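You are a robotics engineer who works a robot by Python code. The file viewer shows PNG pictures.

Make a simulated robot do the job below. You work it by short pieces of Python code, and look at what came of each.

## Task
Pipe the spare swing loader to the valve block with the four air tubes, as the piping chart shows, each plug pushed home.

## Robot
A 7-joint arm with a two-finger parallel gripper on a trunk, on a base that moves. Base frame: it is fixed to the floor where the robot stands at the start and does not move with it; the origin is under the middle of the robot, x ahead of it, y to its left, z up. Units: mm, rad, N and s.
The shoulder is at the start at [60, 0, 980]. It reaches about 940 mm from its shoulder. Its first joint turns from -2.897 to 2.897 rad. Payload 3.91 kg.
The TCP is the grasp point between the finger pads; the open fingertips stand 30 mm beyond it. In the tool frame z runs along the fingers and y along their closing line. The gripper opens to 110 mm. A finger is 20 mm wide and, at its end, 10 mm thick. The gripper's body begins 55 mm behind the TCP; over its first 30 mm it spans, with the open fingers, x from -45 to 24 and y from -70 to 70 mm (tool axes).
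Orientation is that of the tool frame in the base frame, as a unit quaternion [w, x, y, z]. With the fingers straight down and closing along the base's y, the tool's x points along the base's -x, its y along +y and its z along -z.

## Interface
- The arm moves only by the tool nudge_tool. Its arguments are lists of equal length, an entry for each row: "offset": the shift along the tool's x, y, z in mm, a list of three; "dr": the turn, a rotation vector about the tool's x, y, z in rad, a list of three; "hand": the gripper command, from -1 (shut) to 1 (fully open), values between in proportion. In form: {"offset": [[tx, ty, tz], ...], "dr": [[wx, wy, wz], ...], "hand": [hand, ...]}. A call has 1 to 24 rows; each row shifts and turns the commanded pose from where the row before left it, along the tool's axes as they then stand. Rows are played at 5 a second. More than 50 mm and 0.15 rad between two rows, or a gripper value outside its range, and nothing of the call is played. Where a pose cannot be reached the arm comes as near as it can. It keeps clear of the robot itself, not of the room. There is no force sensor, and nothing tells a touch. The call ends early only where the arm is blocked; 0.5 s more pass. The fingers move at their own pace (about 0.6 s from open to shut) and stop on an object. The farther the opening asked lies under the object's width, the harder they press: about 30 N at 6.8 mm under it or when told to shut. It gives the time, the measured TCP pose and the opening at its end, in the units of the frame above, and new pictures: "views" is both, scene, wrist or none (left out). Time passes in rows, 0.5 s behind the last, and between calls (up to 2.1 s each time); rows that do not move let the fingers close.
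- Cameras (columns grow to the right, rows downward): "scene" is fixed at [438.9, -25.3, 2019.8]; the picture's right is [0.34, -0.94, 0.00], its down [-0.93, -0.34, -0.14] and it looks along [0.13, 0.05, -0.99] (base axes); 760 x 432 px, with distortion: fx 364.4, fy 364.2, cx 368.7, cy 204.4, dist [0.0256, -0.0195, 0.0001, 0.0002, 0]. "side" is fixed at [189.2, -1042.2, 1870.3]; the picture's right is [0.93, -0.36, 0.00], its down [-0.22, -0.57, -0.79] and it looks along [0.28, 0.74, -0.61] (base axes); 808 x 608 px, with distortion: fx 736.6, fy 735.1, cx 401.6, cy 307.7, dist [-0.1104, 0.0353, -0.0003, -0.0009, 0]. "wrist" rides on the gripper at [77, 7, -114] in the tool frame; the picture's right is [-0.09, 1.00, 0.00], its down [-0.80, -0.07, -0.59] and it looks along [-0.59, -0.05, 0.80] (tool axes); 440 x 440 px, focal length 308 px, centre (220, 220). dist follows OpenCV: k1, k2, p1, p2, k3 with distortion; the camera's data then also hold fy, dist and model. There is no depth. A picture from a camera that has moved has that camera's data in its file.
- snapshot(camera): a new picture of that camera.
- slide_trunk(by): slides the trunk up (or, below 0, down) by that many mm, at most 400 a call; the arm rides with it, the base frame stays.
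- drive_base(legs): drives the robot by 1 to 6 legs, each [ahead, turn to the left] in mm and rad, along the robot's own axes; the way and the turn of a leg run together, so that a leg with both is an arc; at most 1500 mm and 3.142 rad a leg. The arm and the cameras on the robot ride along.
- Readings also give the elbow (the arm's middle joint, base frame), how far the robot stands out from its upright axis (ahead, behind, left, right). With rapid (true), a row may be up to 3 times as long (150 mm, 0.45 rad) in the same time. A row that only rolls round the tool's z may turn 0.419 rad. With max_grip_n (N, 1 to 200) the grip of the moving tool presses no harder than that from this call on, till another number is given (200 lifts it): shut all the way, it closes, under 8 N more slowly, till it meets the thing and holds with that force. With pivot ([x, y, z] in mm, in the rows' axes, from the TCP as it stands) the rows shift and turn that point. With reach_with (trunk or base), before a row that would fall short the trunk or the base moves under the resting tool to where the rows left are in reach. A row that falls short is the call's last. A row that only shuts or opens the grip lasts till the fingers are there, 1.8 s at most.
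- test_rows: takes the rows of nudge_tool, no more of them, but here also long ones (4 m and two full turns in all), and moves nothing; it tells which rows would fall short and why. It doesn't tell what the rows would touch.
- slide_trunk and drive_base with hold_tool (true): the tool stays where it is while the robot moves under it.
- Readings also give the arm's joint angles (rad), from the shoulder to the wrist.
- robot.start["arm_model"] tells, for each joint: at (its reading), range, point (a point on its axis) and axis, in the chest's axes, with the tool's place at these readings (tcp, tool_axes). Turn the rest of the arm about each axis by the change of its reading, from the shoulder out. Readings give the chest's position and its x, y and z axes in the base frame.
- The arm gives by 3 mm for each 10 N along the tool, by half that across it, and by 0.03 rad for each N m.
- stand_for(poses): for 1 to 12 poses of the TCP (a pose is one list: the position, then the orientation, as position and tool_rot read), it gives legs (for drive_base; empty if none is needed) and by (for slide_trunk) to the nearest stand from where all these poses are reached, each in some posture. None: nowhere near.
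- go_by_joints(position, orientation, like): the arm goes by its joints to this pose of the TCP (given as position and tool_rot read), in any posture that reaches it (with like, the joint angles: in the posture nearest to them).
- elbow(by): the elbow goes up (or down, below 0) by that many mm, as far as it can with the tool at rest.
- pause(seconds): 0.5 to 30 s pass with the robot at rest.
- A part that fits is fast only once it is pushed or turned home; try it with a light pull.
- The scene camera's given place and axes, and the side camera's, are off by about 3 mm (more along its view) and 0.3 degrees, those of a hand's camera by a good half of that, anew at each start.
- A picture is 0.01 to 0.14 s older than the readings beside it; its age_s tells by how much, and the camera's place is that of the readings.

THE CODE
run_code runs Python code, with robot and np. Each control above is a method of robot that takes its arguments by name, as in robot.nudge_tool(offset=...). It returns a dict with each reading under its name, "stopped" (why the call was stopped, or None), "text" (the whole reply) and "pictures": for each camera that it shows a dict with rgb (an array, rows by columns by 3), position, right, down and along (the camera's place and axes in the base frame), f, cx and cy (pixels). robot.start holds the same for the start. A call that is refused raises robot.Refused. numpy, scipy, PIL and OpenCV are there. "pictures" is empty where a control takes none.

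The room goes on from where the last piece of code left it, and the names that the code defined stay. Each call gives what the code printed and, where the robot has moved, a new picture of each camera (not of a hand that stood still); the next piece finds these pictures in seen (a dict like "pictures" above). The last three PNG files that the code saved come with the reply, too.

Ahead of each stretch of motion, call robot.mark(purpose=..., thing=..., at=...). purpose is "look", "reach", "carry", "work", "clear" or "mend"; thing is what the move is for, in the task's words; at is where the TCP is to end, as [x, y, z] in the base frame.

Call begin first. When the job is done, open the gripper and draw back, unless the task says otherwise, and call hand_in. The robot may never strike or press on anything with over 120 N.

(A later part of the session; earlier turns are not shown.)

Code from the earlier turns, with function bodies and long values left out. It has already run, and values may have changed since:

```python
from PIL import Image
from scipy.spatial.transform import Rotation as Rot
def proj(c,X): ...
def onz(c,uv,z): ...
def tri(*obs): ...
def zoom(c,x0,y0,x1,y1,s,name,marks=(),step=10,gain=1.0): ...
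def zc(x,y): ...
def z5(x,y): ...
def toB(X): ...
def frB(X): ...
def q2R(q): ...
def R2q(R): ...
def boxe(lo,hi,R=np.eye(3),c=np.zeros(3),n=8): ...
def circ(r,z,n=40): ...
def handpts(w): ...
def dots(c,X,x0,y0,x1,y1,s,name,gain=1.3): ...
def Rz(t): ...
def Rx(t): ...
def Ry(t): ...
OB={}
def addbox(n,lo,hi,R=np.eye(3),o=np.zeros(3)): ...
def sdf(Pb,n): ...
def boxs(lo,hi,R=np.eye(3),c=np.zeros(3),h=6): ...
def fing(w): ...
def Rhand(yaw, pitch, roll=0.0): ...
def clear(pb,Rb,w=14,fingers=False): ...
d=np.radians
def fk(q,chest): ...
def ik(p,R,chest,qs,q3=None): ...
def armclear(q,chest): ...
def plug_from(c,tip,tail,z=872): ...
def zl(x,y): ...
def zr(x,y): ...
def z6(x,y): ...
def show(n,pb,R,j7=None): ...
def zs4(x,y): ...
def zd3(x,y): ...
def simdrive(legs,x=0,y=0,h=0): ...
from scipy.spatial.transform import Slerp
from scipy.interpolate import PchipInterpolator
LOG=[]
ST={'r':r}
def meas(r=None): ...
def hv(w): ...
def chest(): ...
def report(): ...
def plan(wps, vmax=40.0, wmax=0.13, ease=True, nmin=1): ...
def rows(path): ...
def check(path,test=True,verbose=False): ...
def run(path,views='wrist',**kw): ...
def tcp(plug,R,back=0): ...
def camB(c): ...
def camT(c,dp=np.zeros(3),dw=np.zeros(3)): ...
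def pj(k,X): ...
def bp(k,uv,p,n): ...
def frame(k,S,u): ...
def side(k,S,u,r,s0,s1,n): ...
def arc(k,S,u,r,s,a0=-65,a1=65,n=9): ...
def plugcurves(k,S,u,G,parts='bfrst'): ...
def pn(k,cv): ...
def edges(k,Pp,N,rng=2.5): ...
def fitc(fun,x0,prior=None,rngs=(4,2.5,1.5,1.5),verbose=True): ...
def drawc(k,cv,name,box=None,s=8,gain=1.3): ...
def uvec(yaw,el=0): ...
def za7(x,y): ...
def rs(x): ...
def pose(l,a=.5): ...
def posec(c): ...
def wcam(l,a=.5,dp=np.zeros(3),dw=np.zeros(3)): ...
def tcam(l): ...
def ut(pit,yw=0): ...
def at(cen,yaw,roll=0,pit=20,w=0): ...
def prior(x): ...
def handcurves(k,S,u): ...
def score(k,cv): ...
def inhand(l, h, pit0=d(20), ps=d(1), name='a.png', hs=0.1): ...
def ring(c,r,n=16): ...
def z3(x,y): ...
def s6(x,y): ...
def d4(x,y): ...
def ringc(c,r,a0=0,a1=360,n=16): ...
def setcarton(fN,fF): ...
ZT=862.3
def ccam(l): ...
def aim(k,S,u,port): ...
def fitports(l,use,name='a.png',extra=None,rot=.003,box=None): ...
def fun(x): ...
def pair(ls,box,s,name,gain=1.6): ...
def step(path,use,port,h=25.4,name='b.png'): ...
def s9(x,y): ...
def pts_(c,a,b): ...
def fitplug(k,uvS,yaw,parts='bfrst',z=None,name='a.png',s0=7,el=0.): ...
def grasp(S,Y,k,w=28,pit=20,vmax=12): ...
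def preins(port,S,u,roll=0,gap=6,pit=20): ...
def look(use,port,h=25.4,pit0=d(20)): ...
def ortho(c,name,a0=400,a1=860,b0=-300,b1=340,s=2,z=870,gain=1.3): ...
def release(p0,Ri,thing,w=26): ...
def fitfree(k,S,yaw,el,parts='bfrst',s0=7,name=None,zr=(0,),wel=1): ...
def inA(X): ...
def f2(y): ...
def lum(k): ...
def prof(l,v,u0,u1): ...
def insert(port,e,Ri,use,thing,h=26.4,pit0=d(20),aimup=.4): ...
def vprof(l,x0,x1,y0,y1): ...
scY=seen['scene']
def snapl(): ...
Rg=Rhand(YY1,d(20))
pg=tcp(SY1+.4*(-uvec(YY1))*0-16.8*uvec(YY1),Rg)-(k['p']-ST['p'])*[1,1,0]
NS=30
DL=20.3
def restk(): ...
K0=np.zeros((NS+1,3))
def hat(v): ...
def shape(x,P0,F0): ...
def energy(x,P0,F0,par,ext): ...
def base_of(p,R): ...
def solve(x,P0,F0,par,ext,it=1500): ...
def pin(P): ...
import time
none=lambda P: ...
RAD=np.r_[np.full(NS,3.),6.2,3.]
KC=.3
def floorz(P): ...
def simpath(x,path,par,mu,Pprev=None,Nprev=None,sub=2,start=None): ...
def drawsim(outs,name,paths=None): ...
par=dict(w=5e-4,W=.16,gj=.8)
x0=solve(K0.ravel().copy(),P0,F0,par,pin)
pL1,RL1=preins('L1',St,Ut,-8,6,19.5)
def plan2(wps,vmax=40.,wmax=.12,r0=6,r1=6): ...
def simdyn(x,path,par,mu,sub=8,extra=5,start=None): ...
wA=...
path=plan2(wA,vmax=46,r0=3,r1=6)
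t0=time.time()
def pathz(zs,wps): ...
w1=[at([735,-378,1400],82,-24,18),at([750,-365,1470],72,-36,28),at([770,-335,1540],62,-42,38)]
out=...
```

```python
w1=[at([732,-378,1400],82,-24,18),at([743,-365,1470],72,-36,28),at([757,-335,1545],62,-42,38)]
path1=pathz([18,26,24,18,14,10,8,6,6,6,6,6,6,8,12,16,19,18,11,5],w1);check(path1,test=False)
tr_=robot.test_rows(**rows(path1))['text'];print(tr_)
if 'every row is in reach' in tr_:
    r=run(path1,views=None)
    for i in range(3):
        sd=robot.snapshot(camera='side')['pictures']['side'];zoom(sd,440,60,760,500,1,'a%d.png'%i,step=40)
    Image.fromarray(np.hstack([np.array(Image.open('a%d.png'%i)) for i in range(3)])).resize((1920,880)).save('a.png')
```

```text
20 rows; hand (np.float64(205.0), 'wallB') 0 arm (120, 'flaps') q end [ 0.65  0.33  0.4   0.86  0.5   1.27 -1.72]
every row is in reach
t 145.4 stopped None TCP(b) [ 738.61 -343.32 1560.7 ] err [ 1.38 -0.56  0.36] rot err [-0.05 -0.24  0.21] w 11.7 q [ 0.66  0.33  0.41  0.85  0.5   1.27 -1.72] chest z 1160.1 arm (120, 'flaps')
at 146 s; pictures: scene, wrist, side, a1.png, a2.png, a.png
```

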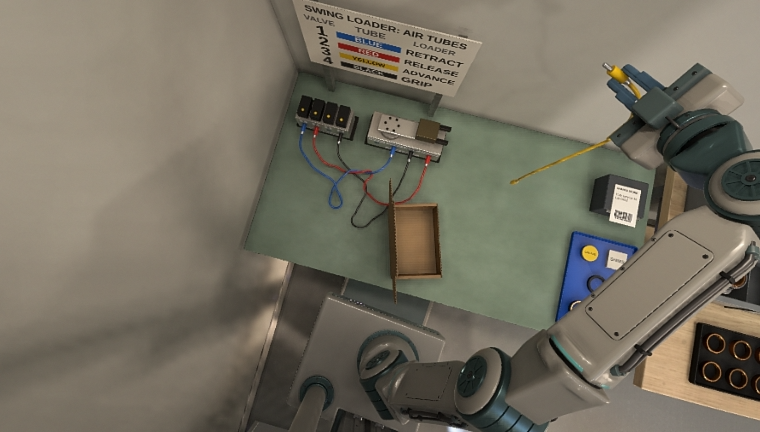

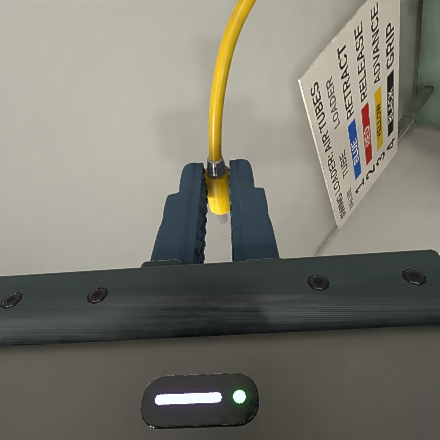

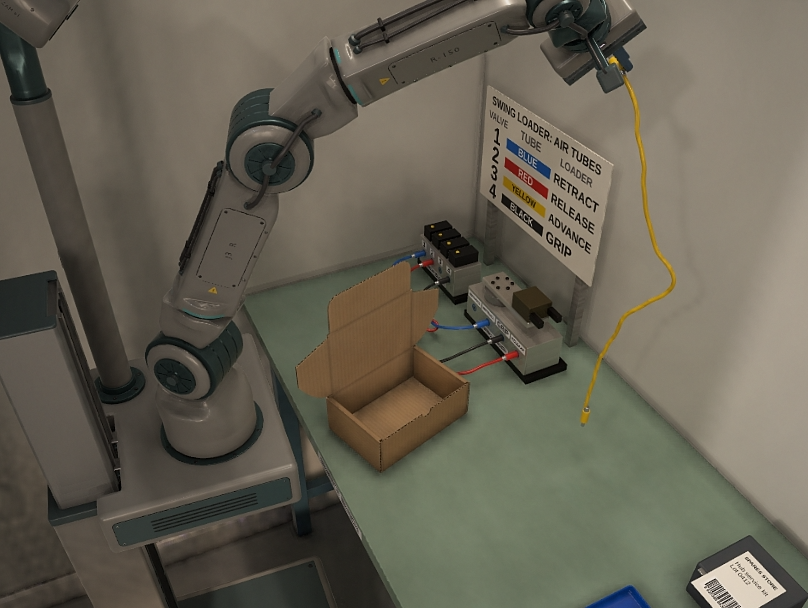

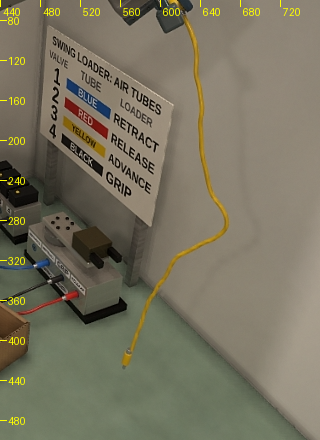

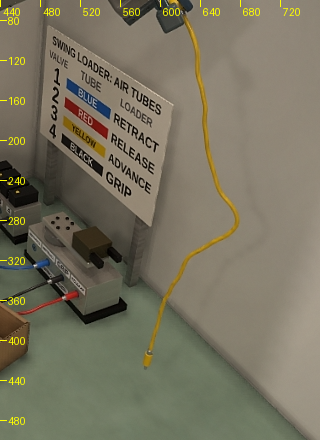

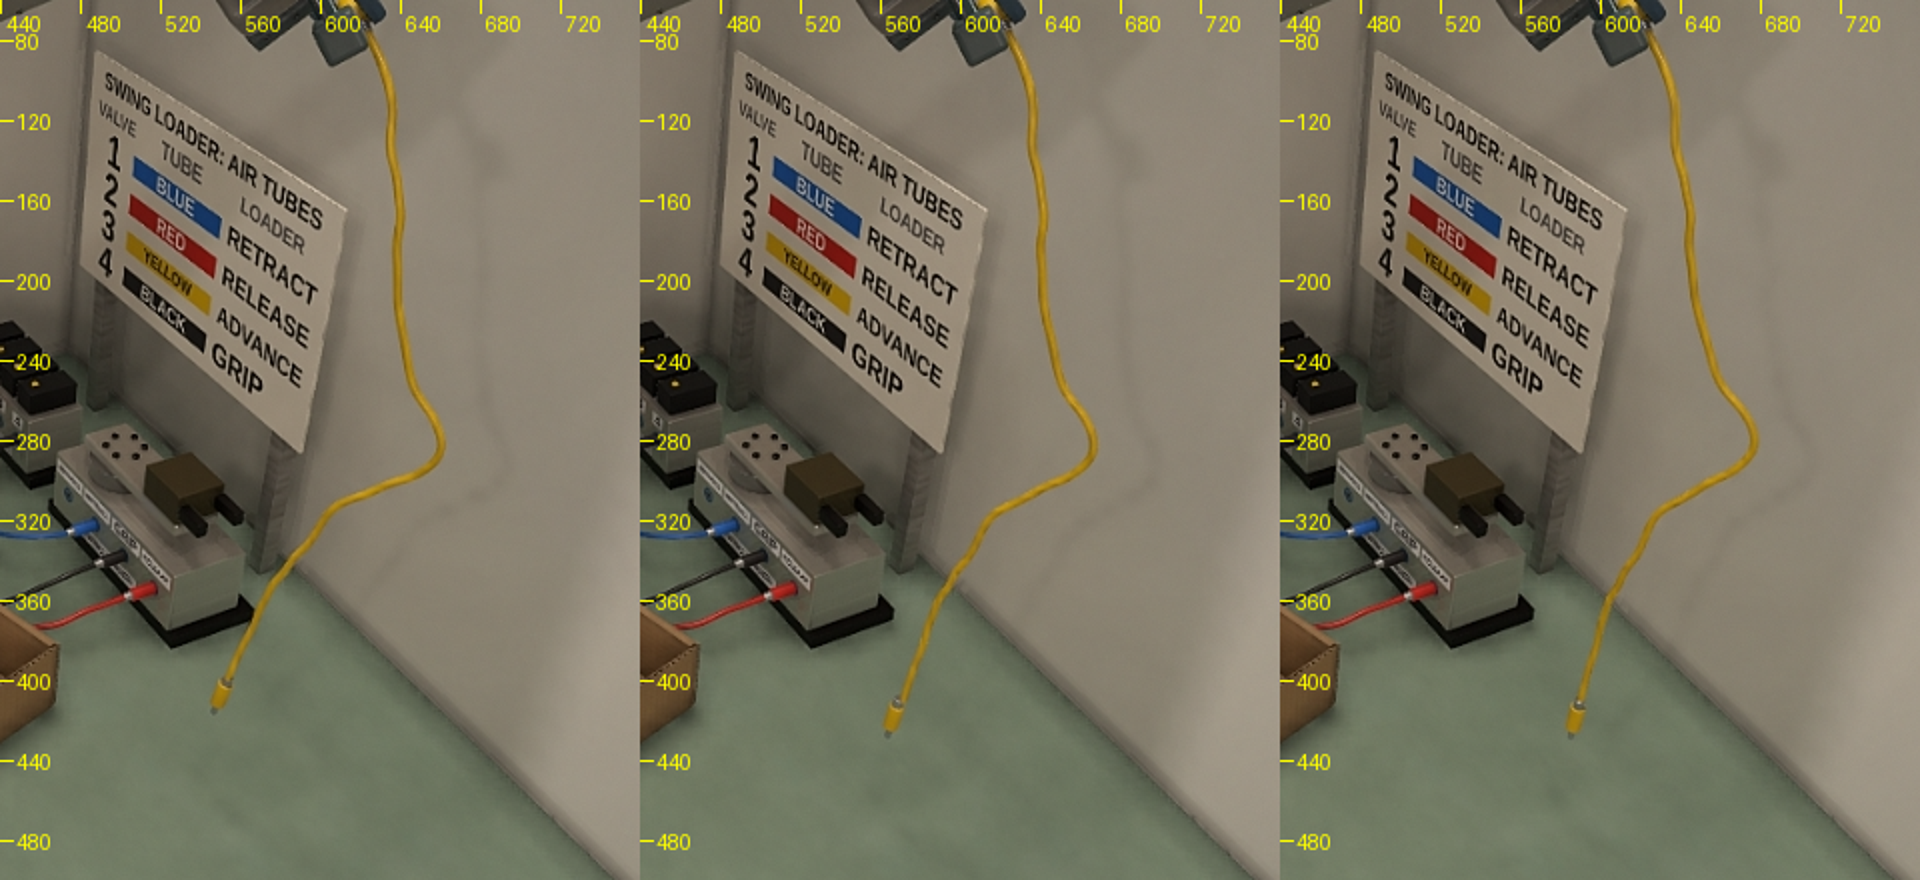

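```python
def yel(c,box):
    x0,y0,x1,y1=box;a=c['rgb'][y0:y1,x0:x1].astype(int);m=(a[...,0]>105)&(a[...,0]-a[...,2]>70)&(a[...,1]-a[...,2]>45);ys,xs=np.nonzero(m);return xs+x0,ys+y0
rec=[]
for i in range(10):
    r=robot.snapshot(camera='side');c=r['pictures']['side'];xs,ys=yel(c,(520,370,660,480));j=ys>ys.max()-12;t=r.get('time_s');print('side',t,xs[j].mean().round(1),ys[j].mean().round(1),end=' | ');a_=(xs[j].mean(),ys[j].mean())
    r=robot.snapshot(camera='scene');c2=r['pictures']['scene'];xs,ys=yel(c2,(480,150,560,215));j=xs<xs.min()+6;b_=(xs[j].mean(),ys[j].mean());X,e=tri((c,a_),(c2,b_));print('scene',r.get('time_s'),np.round(b_,1),toB(X).round(),e);rec.append(toB(X))
print(np.mean(rec,0))
```

```text
side None 574.0 416.5 | scene None [513.7 183.7] [ 736. -410.  988.] [6.9, 6.9]
side None 578.1 416.9 | scene None [506.4 189. ] [ 734. -404.  976.] [8.1, 8.1]
side None 557.2 411.6 | scene None [503.1 189.8] [ 715. -387.  986.] [3.46, 3.46]
side None 570.6 414.5 | scene None [512.7 183.9] [ 733. -406.  991.] [7.91, 7.91]
side None 577.5 417.9 | scene None [508.4 188.4] [ 733. -408.  978.] [5.1, 5.1]
side None 562.9 413.3 | scene None [504.6 188.7] [ 721. -392.  983.] [1.88, 1.88]
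side None 568.0 413.5 | scene None [507.2 187.5] [ 727. -398.  985.] [1.24, 1.24]
side None 569.8 414.5 | scene None [507.2 187.4] [ 729. -399.  983.] [0.32, 0.32]
side None 569.4 414.9 | scene None [507.1 187.6] [ 728. -399.  982.] [0.34, 0.34]
side None 569.3 415.0 | scene None [507.1 187.6] [ 728. -399.  982.] [0.45, 0.45]
[ 728.4  -400.37  983.3 ]
at 153 s; pictures: none, as the robot has not moved
```

```python
par=dict(w=4.7e-4,W=.115,gj=.8);P0,F0=base_of(ST['p'],ST['R']);x1=solve(xs if False else x0.copy(),P0,F0,par,none,4000);P,_=shape(x1,P0,F0);print(P[15],P[-2],P[-1])
w2=[at([760,-200,1542],52,-36,43),at([762,-40,1542],34,-22,50),at([738,120,1540],12,0,54),at([700,212,1520],-4,16,52),at([688,226,1460],-8,16,44),at([680,222,1410],-8,13,38)]
path2=plan2(w2,vmax=40,r0=7,r1=4);check(path2,test=False,verbose=True)
x2_,out=simdyn(x1,path2,par,.6,sub=6,extra=3)
print([tuple(P[-1].round().astype(int).tolist()) for P in out]);print(out[-1][15])
ST0=dict(ST);ST.update(p=path2[-1][0],R=path2[-1][1])
w3=[at([662,178,1250],-5,4,25),at([652,128,1090],-3,-3,19.5),at([682,55,972],-2,-8,19.5),at([722,14,922],0,-8,19.5),(pL1,RL1,0)]
path3=plan2(w3,vmax=38,r0=2,r1=5);check(path3,test=False)
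outs=[out]
for mu in(.3,.6,1):
    _,o,_=simpath(x2_,path3,par,mu,sub=1);outs.append(o);print(mu,[tuple(P[15].round().astype(int).tolist()) for P in o[::2]],o[-1][-1].round())
ST.update(ST0);drawsim(outs,'a.png')
```

```text
[ 765.6  -468.82 1277.32] [ 725.84 -389.98  998.25] [ 724.71 -387.69  951.32]
[ 737.37 -337.24 1560.17] (np.float64(208.7), 'wallB') (120, 'flaps') [ 0.65  0.32  0.41  0.88  0.5   1.26 -1.71]
[ 737.66 -326.21 1559.83] (np.float64(208.3), 'wallB') (120, 'flaps') [ 0.64  0.3   0.41  0.91  0.5   1.24 -1.68]
[ 738.07 -309.66 1559.33] (np.float64(207.8), 'wallB') (120, 'flaps') [ 0.62  0.27  0.41  0.94  0.49  1.21 -1.64]
[ 738.6  -287.59 1558.72] (np.float64(207.0), 'wallB') (120, 'flaps') [ 0.59  0.24  0.42  0.99  0.47  1.17 -1.59]
[ 739.2  -260.   1558.07] (np.float64(206.2), 'wallB') (120, 'flaps') [ 0.54  0.21  0.42  1.03  0.44  1.13 -1.51]
[ 739.82 -226.89 1557.59] (np.float64(205.4), 'wallB') (120, 'flaps') [ 0.49  0.18  0.43  1.07  0.4   1.09 -1.4 ]
[ 740.4  -188.17 1557.51] (np.float64(204.5), 'wallB') (120, 'flaps') [ 0.41  0.15  0.44  1.1   0.33  1.04 -1.25]
[ 740.96 -148.97 1557.53] (np.float64(203.6), 'wallB') (120, 'flaps') [ 0.33  0.14  0.45  1.12  0.23  1.   -1.05]
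[ 741.45 -109.84 1557.57] (np.float64(202.9), 'wallB') (120, 'flaps') [ 0.23  0.14  0.46  1.12  0.12  0.98 -0.84]
[ 741.76  -71.44 1557.61] (np.float64(202.6), 'wallB') (120, 'flaps') [ 0.13  0.16  0.46  1.1   0.    0.97 -0.63]
[ 741.65  -34.31 1557.6 ] (np.float64(202.8), 'wallB') (120, 'flaps') [ 0.02  0.18  0.46  1.07 -0.12  0.98 -0.41]
[ 738.96    2.4  1557.43] (np.float64(205.7), 'wallB') (120, 'flaps') [-0.1   0.2   0.44  1.04 -0.23  0.99 -0.18]
[ 733.77   38.49 1557.04] (np.float64(211.4), 'wallB') (120, 'flaps') [-0.21  0.23  0.43  1.01 -0.35  1.01  0.04]
[ 727.     73.26 1556.45] (np.float64(218.8), 'wallB') (120, 'flaps') [-0.33  0.26  0.41  0.97 -0.45  1.05  0.25]
[ 719.55  106.02 1555.68] (np.float64(190.6), 'wallL') (120, 'flaps') [-0.44  0.3   0.38  0.91 -0.53  1.09  0.45]
[ 710.79  137.67 1554.09] (np.float64(159.9), 'wallL') (120, 'flaps') [-0.54  0.34  0.36  0.85 -0.61  1.14  0.63]
[ 698.39  169.73 1549.78] (np.float64(126.3), 'wallL') (120, 'flaps') [-0.65  0.38  0.33  0.8  -0.68  1.19  0.8 ]
[ 685.84  196.6  1542.44] (np.float64(96.6), 'wallL') (119, 'wallL') [-0.73  0.42  0.3   0.77 -0.73  1.23  0.97]
[ 676.8   213.06 1529.28] (np.float64(78.3), 'wallL') (100, 'wallL') [-0.78  0.44  0.29  0.76 -0.74  1.27  1.09]
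[ 670.59  222.85 1488.12] (np.float64(67.8), 'wallL') (88, 'wallL') [-0.77  0.43  0.29  0.86 -0.7   1.26  1.17]
[ 666.68  223.09 1458.98] (np.float64(67.3), 'wallL') (87, 'wallL') [-0.75  0.42  0.3   0.94 -0.66  1.25  1.18]
[ 664.4   221.39 1439.79] (np.float64(68.9), 'wallL') (88, 'wallL') [-0.74  0.42  0.31  0.98 -0.63  1.24  1.17]
[ 663.38  219.65 1430.12] (np.float64(70.6), 'wallL') (89, 'wallL') [-0.72  0.41  0.32  1.01 -0.62  1.23  1.17]
23 rows; hand (np.float64(67.3), 'wallL') 20 arm (87, 'wallL') q end [-0.72  0.41  0.32  1.01 -0.62  1.23  1.17]
[(725, -388, 951), (724, -383, 950), (724, -368, 949), (723, -341, 948), (722, -306, 946), (721, -268, 945), (720, -228, 943), (717, -185, 941), (714, -137, 939), (710, -89, 938), (707, -44, 937), (704, -3, 935), (700, 36, 933), (692, 78, 931), (680, 122, 930), (667, 165, 929), (656, 205, 925), (645, 242, 918), (634, 275, 907), (623, 299, 871), (621, 302, 865), (621, 302, 865), (621, 302, 865), (621, 302, 865), (621, 302, 865), (621, 302, 865)]
[ 550.27  148.01 1159.49]
18 rows; hand (np.float64(28.3), 'loader') 17 arm (65, 'flaps') q end [ 1.87 -1.34  1.89  1.71  1.42  0.87 -0.5 ]
0.3 [(535, 135, 1150), (505, 89, 1103), (504, 73, 1025), (491, 53, 956), (488, 41, 880), (408, 99, 866), (396, 109, 865), (415, 91, 865), (435, 72, 865)] [643. 346. 866.]
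0.6 [(535, 135, 1150), (503, 87, 1105), (495, 51, 1045), (481, 20, 984), (480, -2, 911), (427, 20, 869), (397, 43, 865), (406, 34, 865), (428, 17, 865)] [620. 304. 866.]
1 [(535, 135, 1150), (503, 87, 1105), (495, 51, 1045), (481, 20, 985), (479, -3, 912), (450, 4, 865), (450, 5, 865), (412, 31, 865), (428, 16, 865)] [618. 303. 866.]
at 153 s; pictures: a.png
```

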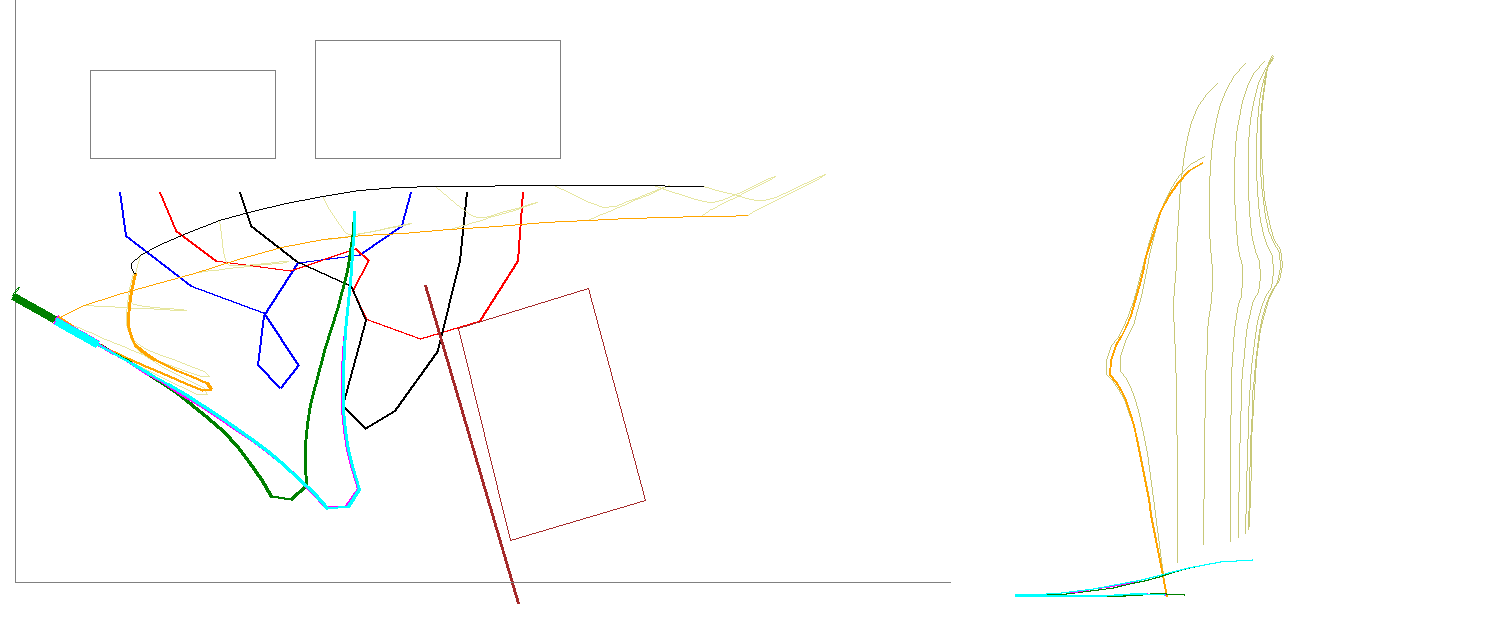

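```python
ST0=dict(ST);ST.update(p=pg,R=Rg)
pl=plan([at([645,-383,930],141,0,19),at([680,-392,1090],122,0,14),at([722,-385,1290],94,0,8)],vmax=34,wmax=.12)
for mu in(.2,.3,.45,.6,.9):
    _,o=simdyn(K0.ravel().copy(),pl,par,mu,sub=5,extra=3);print(mu,o[-1][-1].round(),o[-1][15].round())
ST.update(ST0)
```

```text
0.2 [ 527. -361.  865.] [ 774. -520. 1047.]
0.3 [ 536. -361.  865.] [ 779. -523. 1050.]
0.45 [ 563. -375.  865.] [ 799. -535. 1060.]
0.6 [ 585. -387.  865.] [ 814. -543. 1070.]
0.9 [ 588. -387.  865.] [ 815. -545. 1071.]
at 153 s; pictures: none, as the robot has not moved
```

```python
w2=[at([764,-200,1545],52,-36,43),at([766,-50,1547],36,-24,50),at([730,85,1547],18,-6,54),at([682,160,1528],6,8,52),at([664,174,1465],2,8,44),at([660,172,1415],0,6,38)]
path2=plan2(w2,vmax=37,r0=7,r1=4);check(path2,test=False)
x2_,out=simdyn(x1,path2,par,.3,sub=6,extra=3)
print([tuple(P[-1].round().astype(int).tolist()) for P in out]);print(out[-1][15])
ST0=dict(ST);ST.update(p=path2[-1][0],R=path2[-1][1])
w3=[at([656,150,1250],0,1,25),at([660,112,1090],0,-4,19.5),at([690,52,972],0,-8,19.5),at([724,14,922],0,-8,19.5),(pL1,RL1,0)]
path3=plan2(w3,vmax=38,r0=2,r1=5)
outs=[out]
for mu in(.22,.3,.45):
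    _,o=simdyn(x2_,path3,par,mu,sub=5,extra=2);outs.append(o);print(mu,[tuple(P[15].round().astype(int).tolist()) for P in o[::2]],o[-1][-1].round())
ST.update(ST0);drawsim(outs,'a.png');check(path2+path3,test=False)
```

```text
22 rows; hand (np.float64(122.6), 'wallL') 21 arm (120, 'flaps') q end [-0.59  0.27  0.38  1.19 -0.56  1.2   0.96]
[(725, -388, 951), (725, -383, 951), (725, -369, 950), (725, -343, 950), (726, -311, 949), (726, -274, 948), (725, -237, 947), (723, -196, 945), (720, -152, 944), (716, -108, 943), (713, -66, 942), (711, -26, 940), (705, 13, 938), (691, 58, 937), (668, 103, 937), (643, 146, 933), (620, 184, 924), (600, 216, 909), (586, 232, 873), (582, 233, 865), (582, 233, 865), (582, 233, 865), (582, 233, 865), (582, 233, 865), (582, 234, 865)]
[ 541.92   78.66 1163.72]
0.22 [(532, 67, 1154), (496, 31, 1115), (517, 39, 1021), (521, 68, 932), (502, 67, 874), (419, 92, 867), (404, 102, 865), (417, 90, 865), (436, 74, 865), (441, 70, 865)] [632. 355. 866.]
0.3 [(532, 67, 1154), (491, 26, 1122), (497, 6, 1054), (521, 30, 947), (501, 43, 877), (467, 58, 871), (449, 67, 869), (414, 77, 865), (433, 61, 865), (439, 57, 865)] [627. 345. 866.]
0.45 [(532, 66, 1154), (491, 26, 1123), (491, -8, 1072), (506, -42, 1011), (503, -41, 923), (490, -32, 878), (480, -27, 868), (463, -20, 873), (430, -14, 865), (436, -18, 865)] [599. 286. 866.]
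40 rows; hand (np.float64(28.3), 'loader') 39 arm (53, 'lid') q end [-0.43  0.83  0.11  1.71 -0.81  0.47  1.09]
at 153 s; pictures: a.png
```

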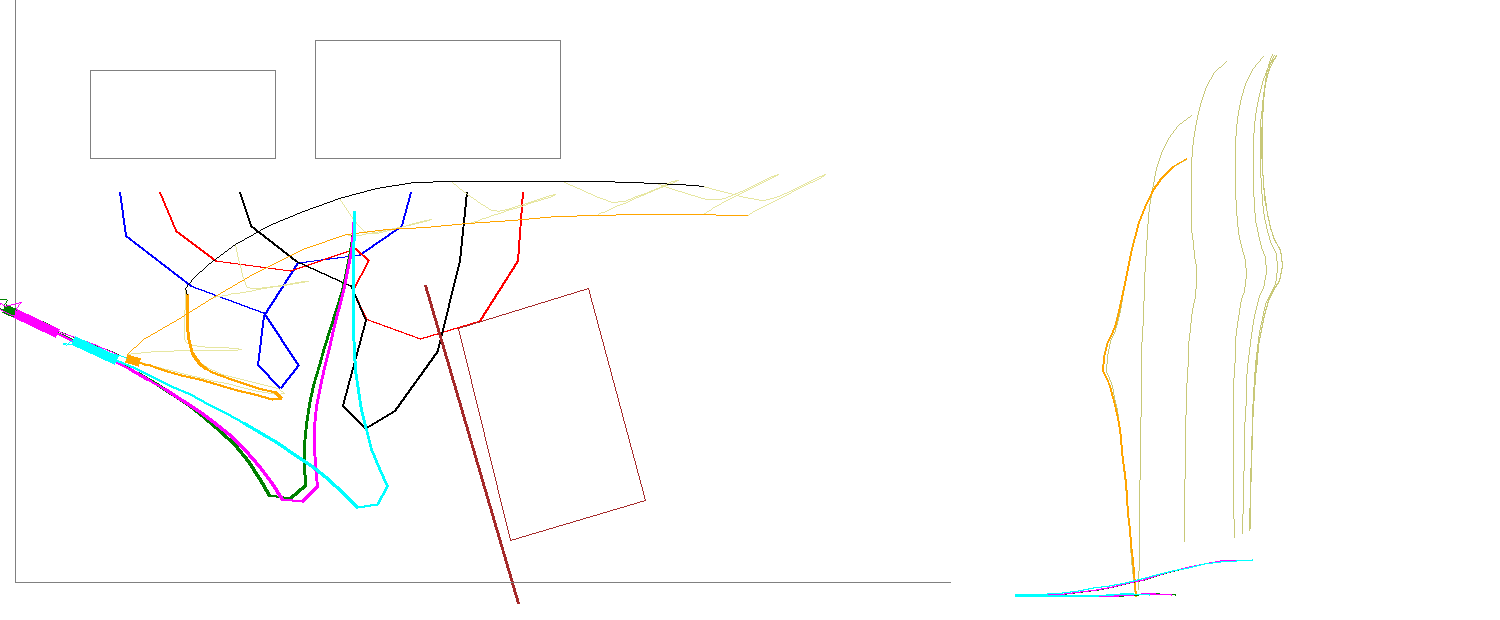

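```python
w2=[at([764,-200,1545],52,-36,43),at([766,-50,1547],34,-24,50),at([738,75,1547],14,-6,54),at([696,148,1528],0,8,52),at([678,160,1465],-5,8,44),at([674,150,1415],-7,6,38)]
path2=plan2(w2,vmax=36,r0=7,r1=4);check(path2,test=False)
x2_,out=simdyn(x1,path2,par,.3,sub=6,extra=3)
print([tuple(P[-1].round().astype(int).tolist()) for P in out[10:]]);print(out[-1][15])
ST0=dict(ST);ST.update(p=path2[-1][0],R=path2[-1][1])
w3=[at([662,105,1260],-9,0,25),at([660,62,1100],-8,-6,19.5),at([690,32,972],-4,-8,19.5),at([724,10,922],0,-8,19.5),(pL1,RL1,0)]
path3=plan2(w3,vmax=34,r0=2,r1=5)
outs=[out]
for mu in(.22,.3,.45):
    _,o=simdyn(x2_,path3,par,mu,sub=5,extra=2);outs.append(o);print(mu,[tuple(P[15].round().astype(int).tolist()) for P in o[::2]],o[-1][-1].round())
ST.update(ST0);drawsim(outs,'a.png');check(path2+path3,test=False)
```

```text
23 rows; hand (np.float64(129.5), 'wallL') 19 arm (120, 'flaps') q end [-0.6   0.29  0.34  1.17 -0.6   1.24  1.04]
[(713, -81, 943), (711, -43, 941), (708, -7, 939), (701, 32, 938), (687, 73, 937), (668, 114, 936), (649, 151, 931), (634, 184, 922), (620, 212, 904), (609, 222, 868), (607, 223, 865), (607, 223, 865), (607, 223, 865), (607, 223, 865), (607, 223, 865), (607, 223, 865)]
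[ 547.87   71.97 1162.75]
0.22 [(536, 62, 1153), (495, 24, 1118), (509, 11, 1043), (521, 30, 959), (509, 23, 897), (479, 32, 874), (407, 49, 865), (402, 54, 865), (421, 36, 865), (435, 24, 865), (435, 24, 865)] [645. 296. 866.]
0.3 [(536, 62, 1153), (494, 22, 1120), (494, -10, 1065), (511, -10, 980), (499, -2, 910), (484, 1, 876), (476, 8, 867), (423, 25, 879), (420, 15, 865), (434, 3, 865), (434, 3, 865)] [638. 281. 866.]
0.45 [(536, 61, 1153), (493, 22, 1121), (490, -16, 1072), (497, -52, 1017), (482, -70, 961), (497, -79, 882), (474, -72, 878), (469, -69, 874), (430, -60, 865), (446, -70, 865), (447, -70, 865)] [613. 231. 866.]
42 rows; hand (np.float64(28.3), 'loader') 41 arm (52, 'lid') q end [-0.42  0.83  0.12  1.71 -0.83  0.48  1.1 ]
at 153 s; pictures: a.png
```

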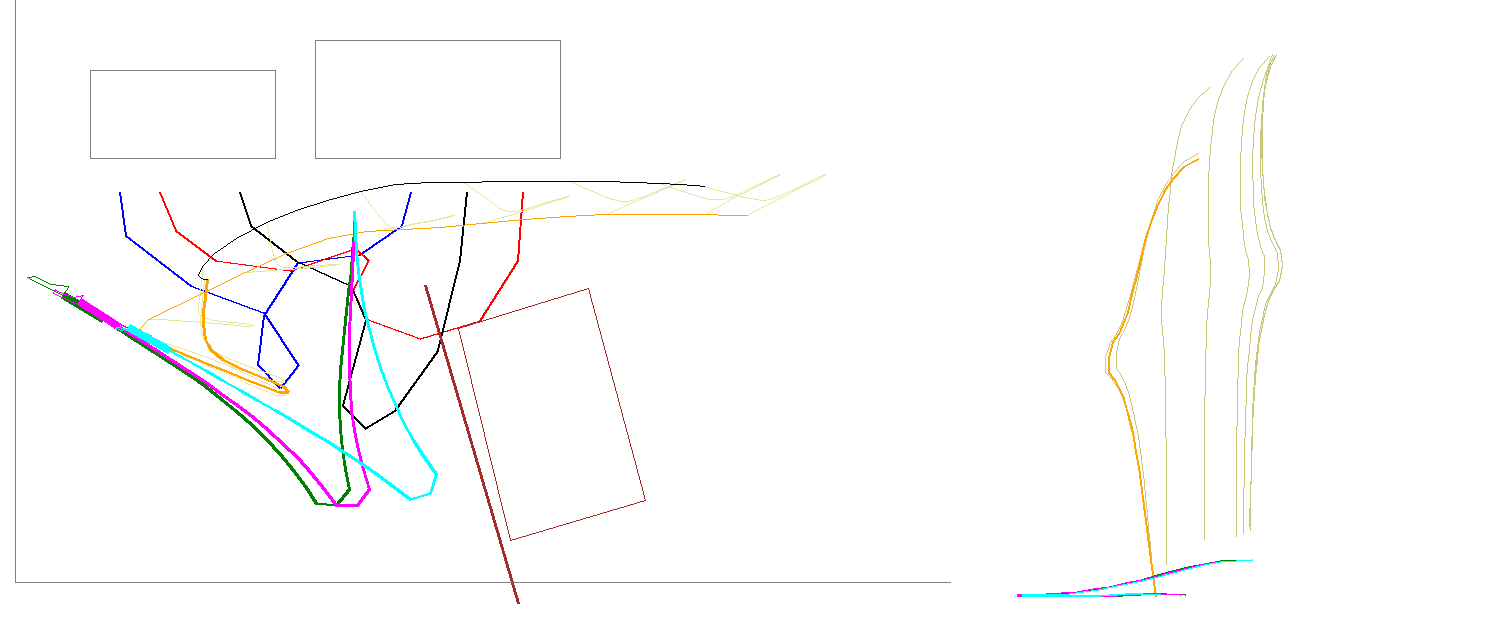

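```python
tr_=robot.test_rows(**rows(path2))['text'];print(tr_)
if 'every row is in reach' in tr_:
    r=run(path2);LOG[-1]['m']=posec(LOG[-1]['c'])
```

```text
every row is in reach
t 160.7 stopped None TCP(b) [ 658.68  151.55 1435.4 ] err [ 0.95  1.72 -0.13] rot err [-0.24  0.13  0.  ] w 11.7 q [-0.62  0.3   0.32  1.15 -0.59  1.25  1.03] chest z 1160.1 arm (120, 'flaps')
at 161 s; pictures: scene, wrist, side
```

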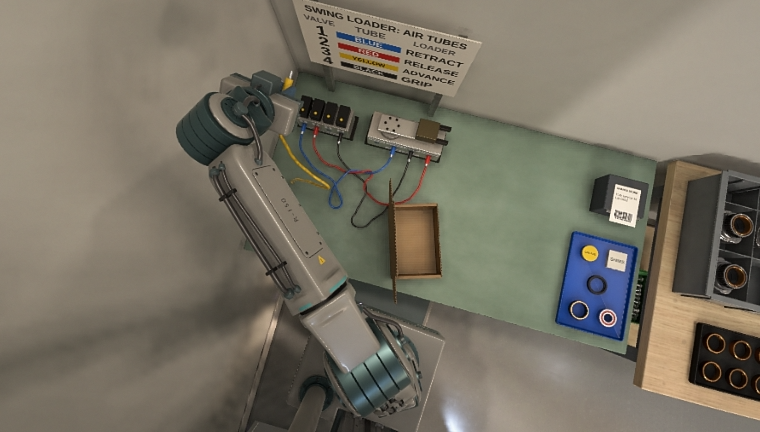

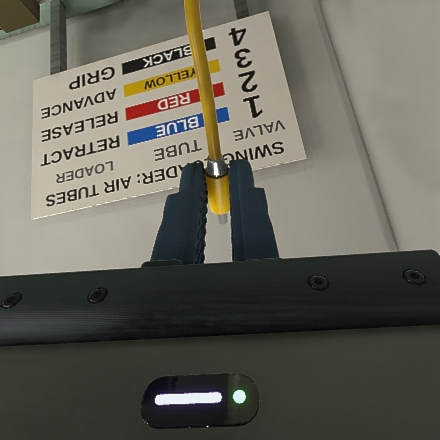

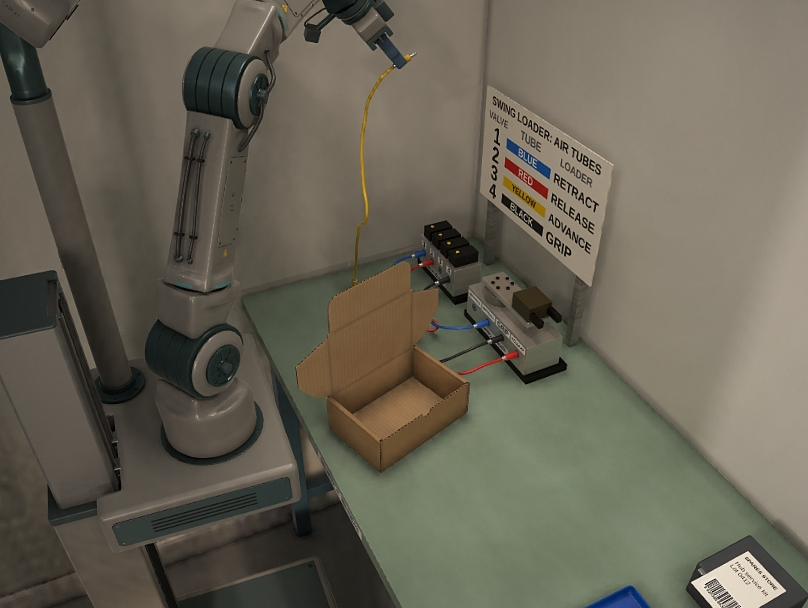

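```python
sc=seen['scene'];sd=seen['side'];Pm=out[-1]
zoom(sc,260,120,370,220,8,'a.png',marks=proj(sc,frB(Pm)),step=10,gain=1.3)
zoom(sd,320,150,420,310,6,'b.png',marks=proj(sd,frB(Pm)),step=10,gain=1.3)
```

```text
at 161 s; pictures: a.png, b.png
```

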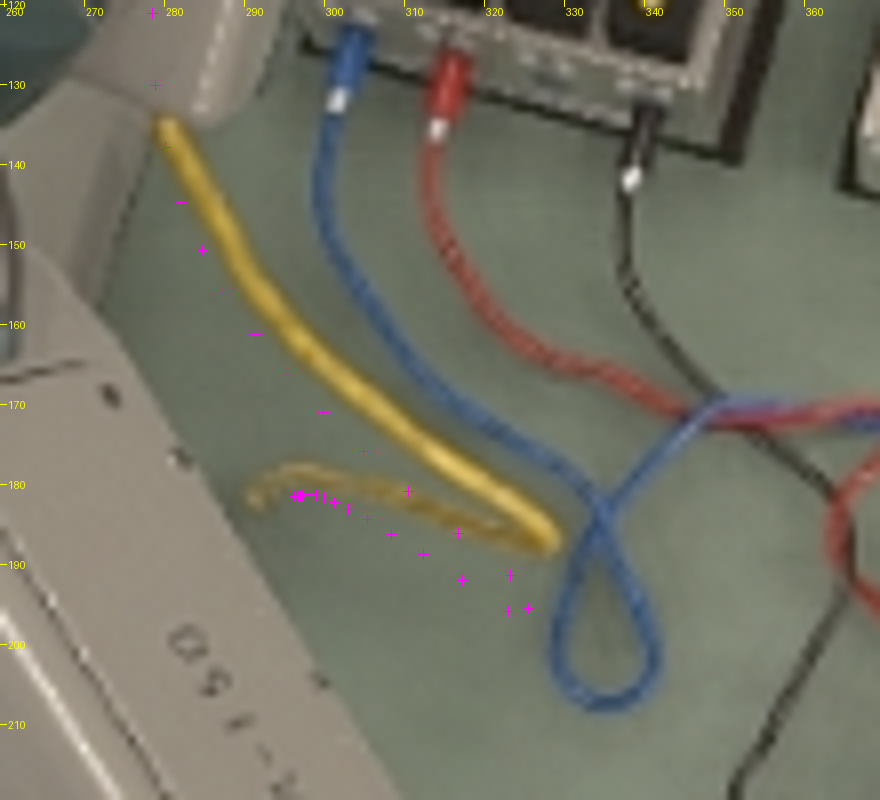

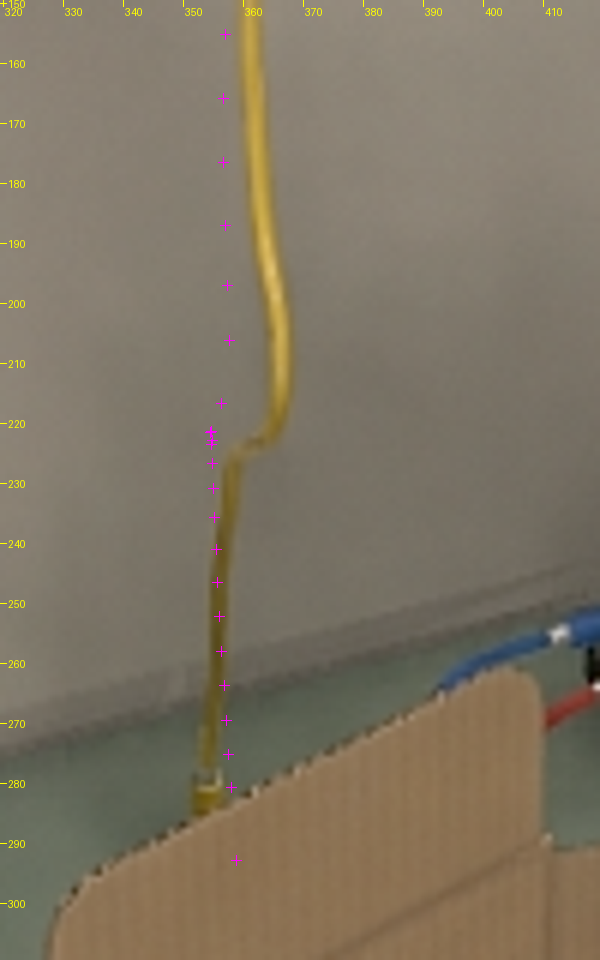

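```python
Xr,e=tri((sd,(354,280)),(sc,(291.3,181)));print('rear',toB(Xr),e)
Xa,e=tri((sd,(364.5,221.5)),(sc,(328.3,187.3)));print('apex',toB(Xa),e)
tipo=toB(Xr)+[-4,3,0];tipo[2]=865
P0,F0=base_of(ST['p'],ST['R']);K00=K0.copy()
for tw in(-30,-15,0,15,30):
    K0[:]=K00;K0[:14,0]=d(tw)/14
    x=solve(x2_.copy(),P0,F0,par,pin,3000);P,_=shape(x,P0,F0);print(tw,P[15].round(),P[-2].round(),(-.02*(P[-1]-tipo)).round(3))
K0[:]=K00
```

```text
rear [599.3  230.32 899.4 ] [0.29, 0.29]
apex [ 568.63   74.91 1145.67] [3.02, 3.02]
-30 [ 590.   71. 1156.] [592. 220. 903.] [ 0.   -0.01  0.12]
-15 [ 576.   72. 1156.] [593. 220. 904.] [-0.   -0.01  0.12]
0 [ 562.   75. 1157.] [593. 220. 904.] [-0.   -0.01  0.12]
15 [ 549.   81. 1158.] [594. 220. 904.] [-0.01 -0.01  0.12]
30 [ 538.   88. 1159.] [595. 220. 904.] [-0.01 -0.01  0.12]
at 161 s; pictures: none, as the robot has not moved
```

```python
K0[:14,0]=d(-7)/14;x2_=solve(x2_.copy(),P0,F0,par,pin,3000)
def cart(P): return min(sdf(P,n).min() for n in('flaps','lid','carton'))
cands={'A':[at([662,105,1260],-9,0,25),at([660,62,1100],-8,-6,19.5),at([690,32,972],-4,-8,19.5)],
'B':[at([640,112,1270],-18,2,25),at([635,66,1110],-16,-6,19.5),at([680,32,975],-6,-8,19.5)],
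'C':[at([625,118,1280],-24,4,25),at([620,70,1120],-22,-6,19.5),at([675,34,978],-8,-8,19.5)]}
res={}
for n,w3 in cands.items():
    p3=plan2(w3+[at([724,10,922],0,-8,19.5),(pL1,RL1,0)],vmax=34,r0=2,r1=5);check(p3,test=False);outs=[]
    for mu in(.22,.3,.45):
        _,o=simdyn(x2_,p3,par,mu,sub=4,extra=1);outs.append(o);u=o[-1][-1]-o[-1][-2]
        print(n,mu,'carton %.0f'%min(cart(P) for P in o),'tip max b %.0f'%max(P[-1][1] for P in o),'end tip',o[-1][-1].round(),'yaw %.0f'%np.degrees(np.arctan2(u[1],u[0])),'apex',o[-1][15].round(),'min a %.0f'%min(P[:,0].min() for P in o))
    res[n]=(p3,outs)
```

```text
19 rows; hand (np.float64(28.3), 'loader') 18 arm (53, 'lid') q end [-0.43  0.83  0.11  1.71 -0.81  0.47  1.09]
A 0.22 carton 80 tip max b 340 end tip [636. 328. 866.] yaw 62 apex [437.  47. 865.] min a 403
A 0.3 carton 78 tip max b 313 end tip [625. 302. 866.] yaw 62 apex [434.  15. 865.] min a 401
A 0.45 carton 26 tip max b 247 end tip [600. 237. 866.] yaw 64 apex [447. -71. 865.] min a 421
19 rows; hand (np.float64(28.3), 'loader') 18 arm (52, 'lid') q end [-0.41  0.83  0.14  1.71 -0.85  0.48  1.11]
B 0.22 carton 81 tip max b 343 end tip [658. 332. 866.] yaw 58 apex [441.  66. 865.] min a 400
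B 0.3 carton 80 tip max b 316 end tip [647. 313. 866.] yaw 58 apex [436.  40. 865.] min a 394
B 0.45 carton 64 tip max b 258 end tip [598. 255. 866.] yaw 64 apex [442. -53. 865.] min a 404
20 rows; hand (np.float64(28.3), 'loader') 19 arm (51, 'lid') q end [-0.4   0.83  0.15  1.71 -0.87  0.49  1.13]
C 0.22 carton 81 tip max b 334 end tip [676. 326. 866.] yaw 54 apex [443.  74. 865.] min a 399
C 0.3 carton 80 tip max b 309 end tip [661. 309. 866.] yaw 55 apex [437.  47. 865.] min a 392
C 0.45 carton 74 tip max b 263 end tip [600. 262. 866.] yaw 64 apex [440. -43. 865.] min a 398
at 161 s; pictures: none, as the robot has not moved
```

```python
cands={'D':[at([628,85,1280],-22,2,25),at([625,34,1120],-20,-8,19.5),at([678,16,978],-8,-10,19.5)],
'E':[at([615,70,1280],-26,2,25),at([615,20,1120],-24,-10,19.5),at([675,10,978],-8,-10,19.5)]}
for n,w3 in cands.items():
    p3=plan2(w3+[at([724,6,922],0,-8,19.5),(pL1,RL1,0)],vmax=34,r0=2,r1=5);check(p3,test=False);outs=[]
    for mu in(.22,.3,.45):
        _,o=simdyn(x2_,p3,par,mu,sub=4,extra=1);outs.append(o);u=o[-1][-1]-o[-1][-2]
        print(n,mu,'carton %.0f'%min(cart(P) for P in o),'tip max b %.0f'%max(P[-1][1] for P in o),'end tip',o[-1][-1].round(),'yaw %.0f'%np.degrees(np.arctan2(u[1],u[0])),'apex',o[-1][15].round(),'min a %.0f'%min(P[:,0].min() for P in o))
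        if n=='D': print('    ',[(int(p[0][2]),)+tuple(P[-1][:2].round().astype(int).tolist()) for p,P in zip(p3[3:14],o[3:14])])
    res[n]=(p3,outs)
```

```text
20 rows; hand (np.float64(24.7), 'flaps') 16 arm (51, 'lid') q end [-0.4   0.83  0.15  1.71 -0.86  0.49  1.12]
D 0.22 carton 73 tip max b 307 end tip [641. 302. 866.] yaw 59 apex [435.  25. 865.] min a 394
     [(1337, 600, 242), (1308, 611, 259), (1278, 626, 283), (1247, 637, 302), (1216, 640, 307), (1184, 640, 307), (1153, 641, 307), (1123, 643, 305), (1091, 648, 297), (1060, 648, 297), (1030, 648, 297)]
D 0.3 carton 72 tip max b 281 end tip [622. 279. 866.] yaw 61 apex [435. -11. 865.] min a 391
     [(1337, 596, 235), (1308, 597, 237), (1278, 602, 245), (1247, 611, 260), (1216, 618, 274), (1184, 622, 280), (1153, 622, 281), (1123, 623, 281), (1091, 627, 276), (1060, 631, 273), (1030, 630, 273)]
D 0.45 carton 39 tip max b 239 end tip [590. 236. 866.] yaw 66 apex [449. -79. 865.] min a 410
     [(1337, 596, 234), (1308, 596, 234), (1278, 596, 235), (1247, 596, 235), (1216, 596, 235), (1184, 596, 236), (1153, 596, 236), (1123, 596, 237), (1091, 593, 239), (1060, 593, 239), (1030, 593, 239)]
20 rows; hand (np.float64(24.0), 'flaps') 16 arm (51, 'lid') q end [-0.4   0.83  0.15  1.71 -0.87  0.49  1.13]
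E 0.22 carton 71 tip max b 290 end tip [633. 288. 866.] yaw 60 apex [435.   6. 865.] min a 388
E 0.3 carton 70 tip max b 266 end tip [613. 266. 866.] yaw 63 apex [437. -31. 865.] min a 388
E 0.45 carton 38 tip max b 238 end tip [590. 235. 866.] yaw 66 apex [450. -80. 865.] min a 407
at 161 s; pictures: none, as the robot has not moved
```

```python
p3,outs=res['D']
r=run(p3[:8]);LOG[-1]['m']=posec(LOG[-1]['c'])
sc=robot.snapshot(camera='scene')['pictures']['scene'];sd=robot.snapshot(camera='side')['pictures']['side']
zoom(sc,250,120,410,280,6,'a.png',marks=proj(sc,frB(outs[1][7])),step=10,gain=1.3)
zoom(sd,280,170,440,330,6,'b.png',marks=proj(sd,frB(outs[1][7])),step=10,gain=1.3)
```

```text
t 162.9 stopped None TCP(b) [ 616.18   57.85 1214.7 ] err [-1.4  -0.38 -1.74] rot err [0.05 0.1  0.13] w 11.7 q [-0.53  0.26  0.24  1.76 -0.49  1.04  1.25] chest z 1160.1 arm (120, 'flaps')
at 164 s; pictures: scene, wrist, side, a.png, b.png
```

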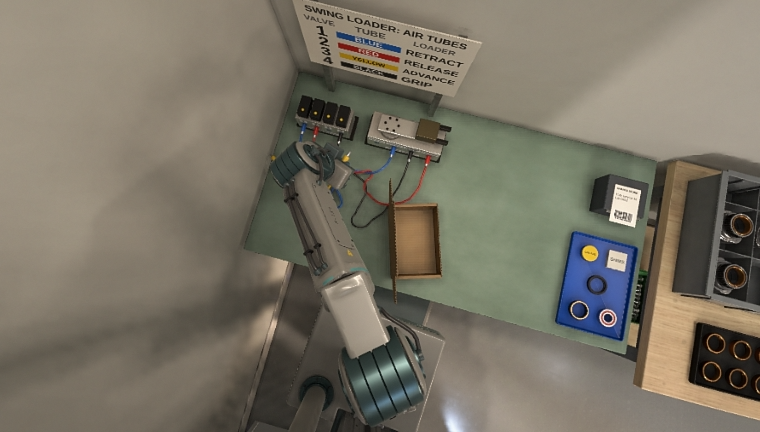

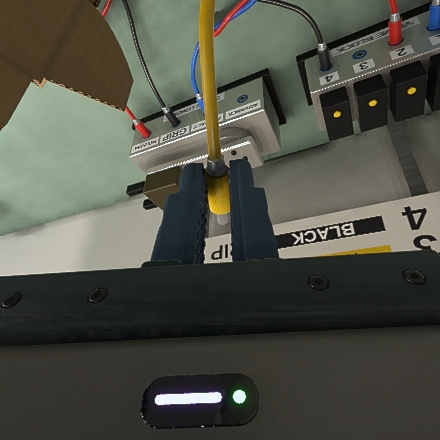

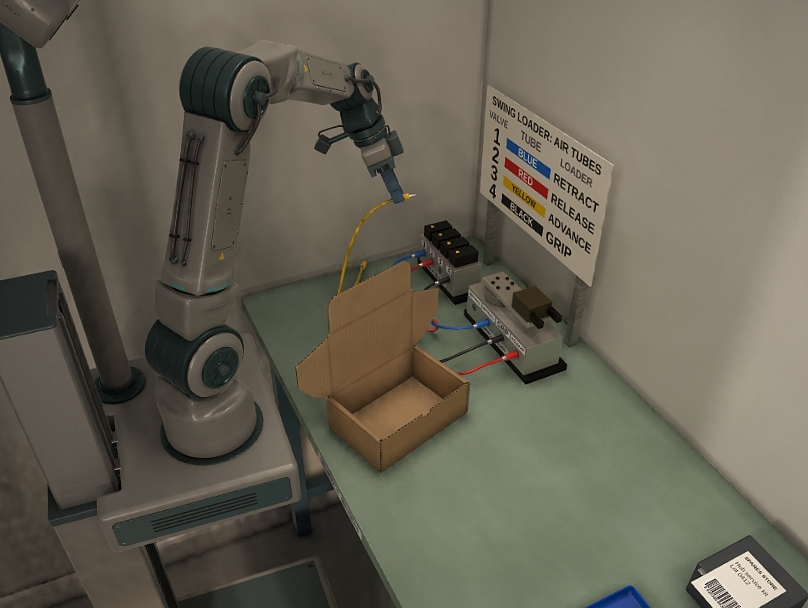

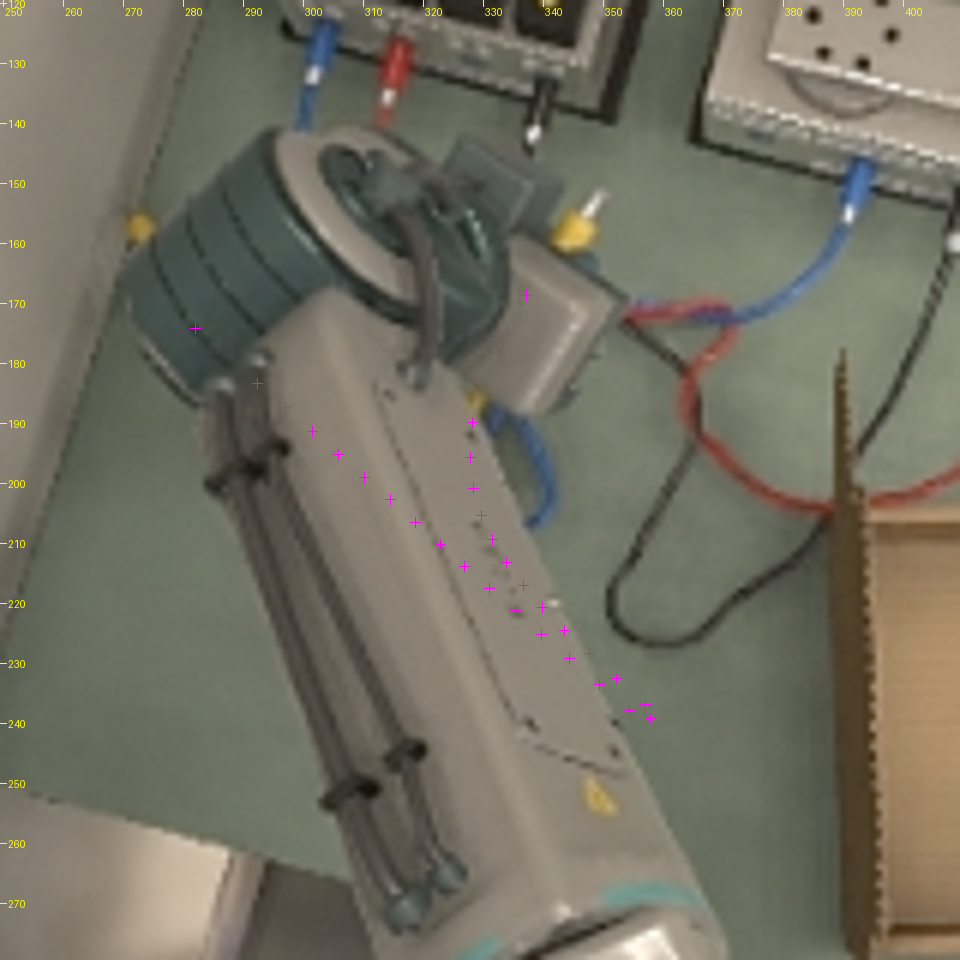

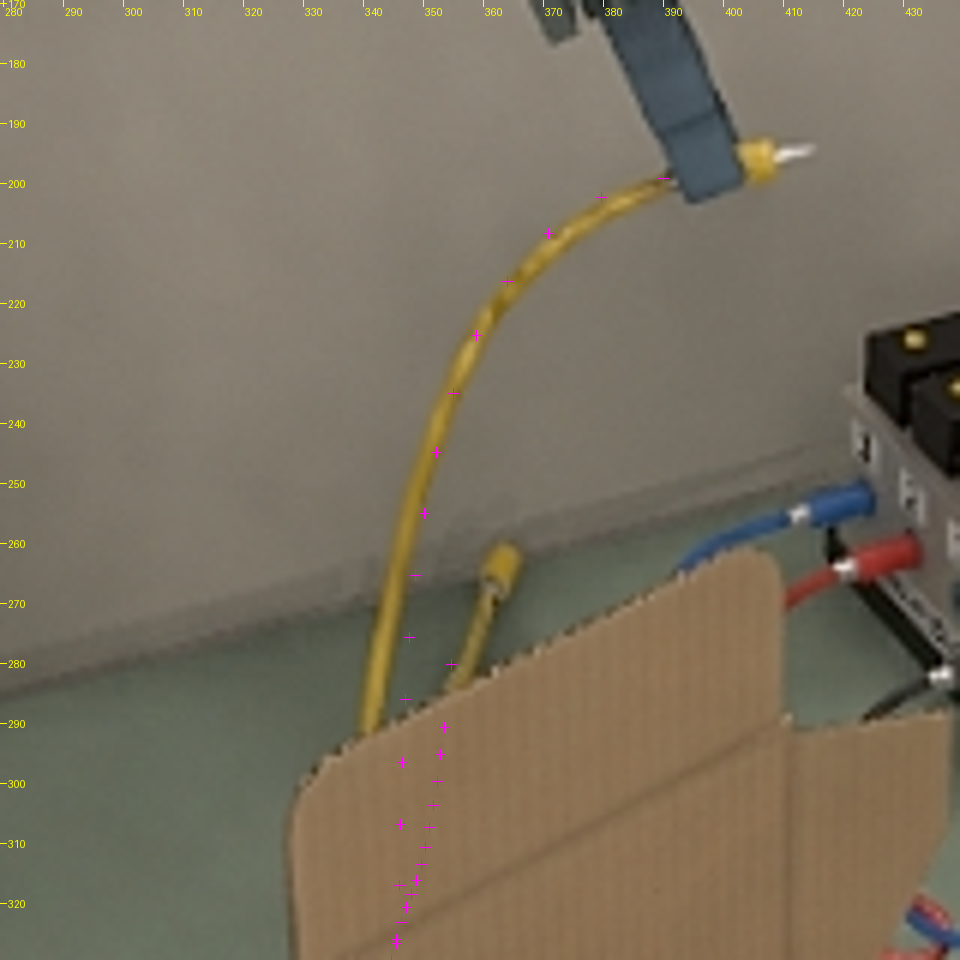

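```python
Xb,e=tri((sd,(363.2,263.8)),(sc,(272.8,157.3)));print('body',toB(Xb),e)
print('tube',[toB(onz(sd,uv,z)).round() for uv,z in(((361.5,268.5),870),((356,283),870))])
zoom(sc,255,140,295,175,20,'a.png',step=5,gain=1.5);zoom(sd,340,240,385,290,16,'b.png',step=5,gain=1.6)
ortho(scY,'c.png',560,800,220,400,4,z=862)
print(OB['wallL'])
```

```text
body [661.12 317.59 873.3 ] [1.96, 1.96]
tube [array([649., 306., 870.]), array([614., 256., 870.])]
(array([-500.,  345.,    0.]), array([1100.,  400., 2500.]), array([[1., 0., 0.],
       [0., 1., 0.],
       [0., 0., 1.]]), array([0., 0., 0.]))
at 164 s; pictures: a.png, b.png, c.png
```

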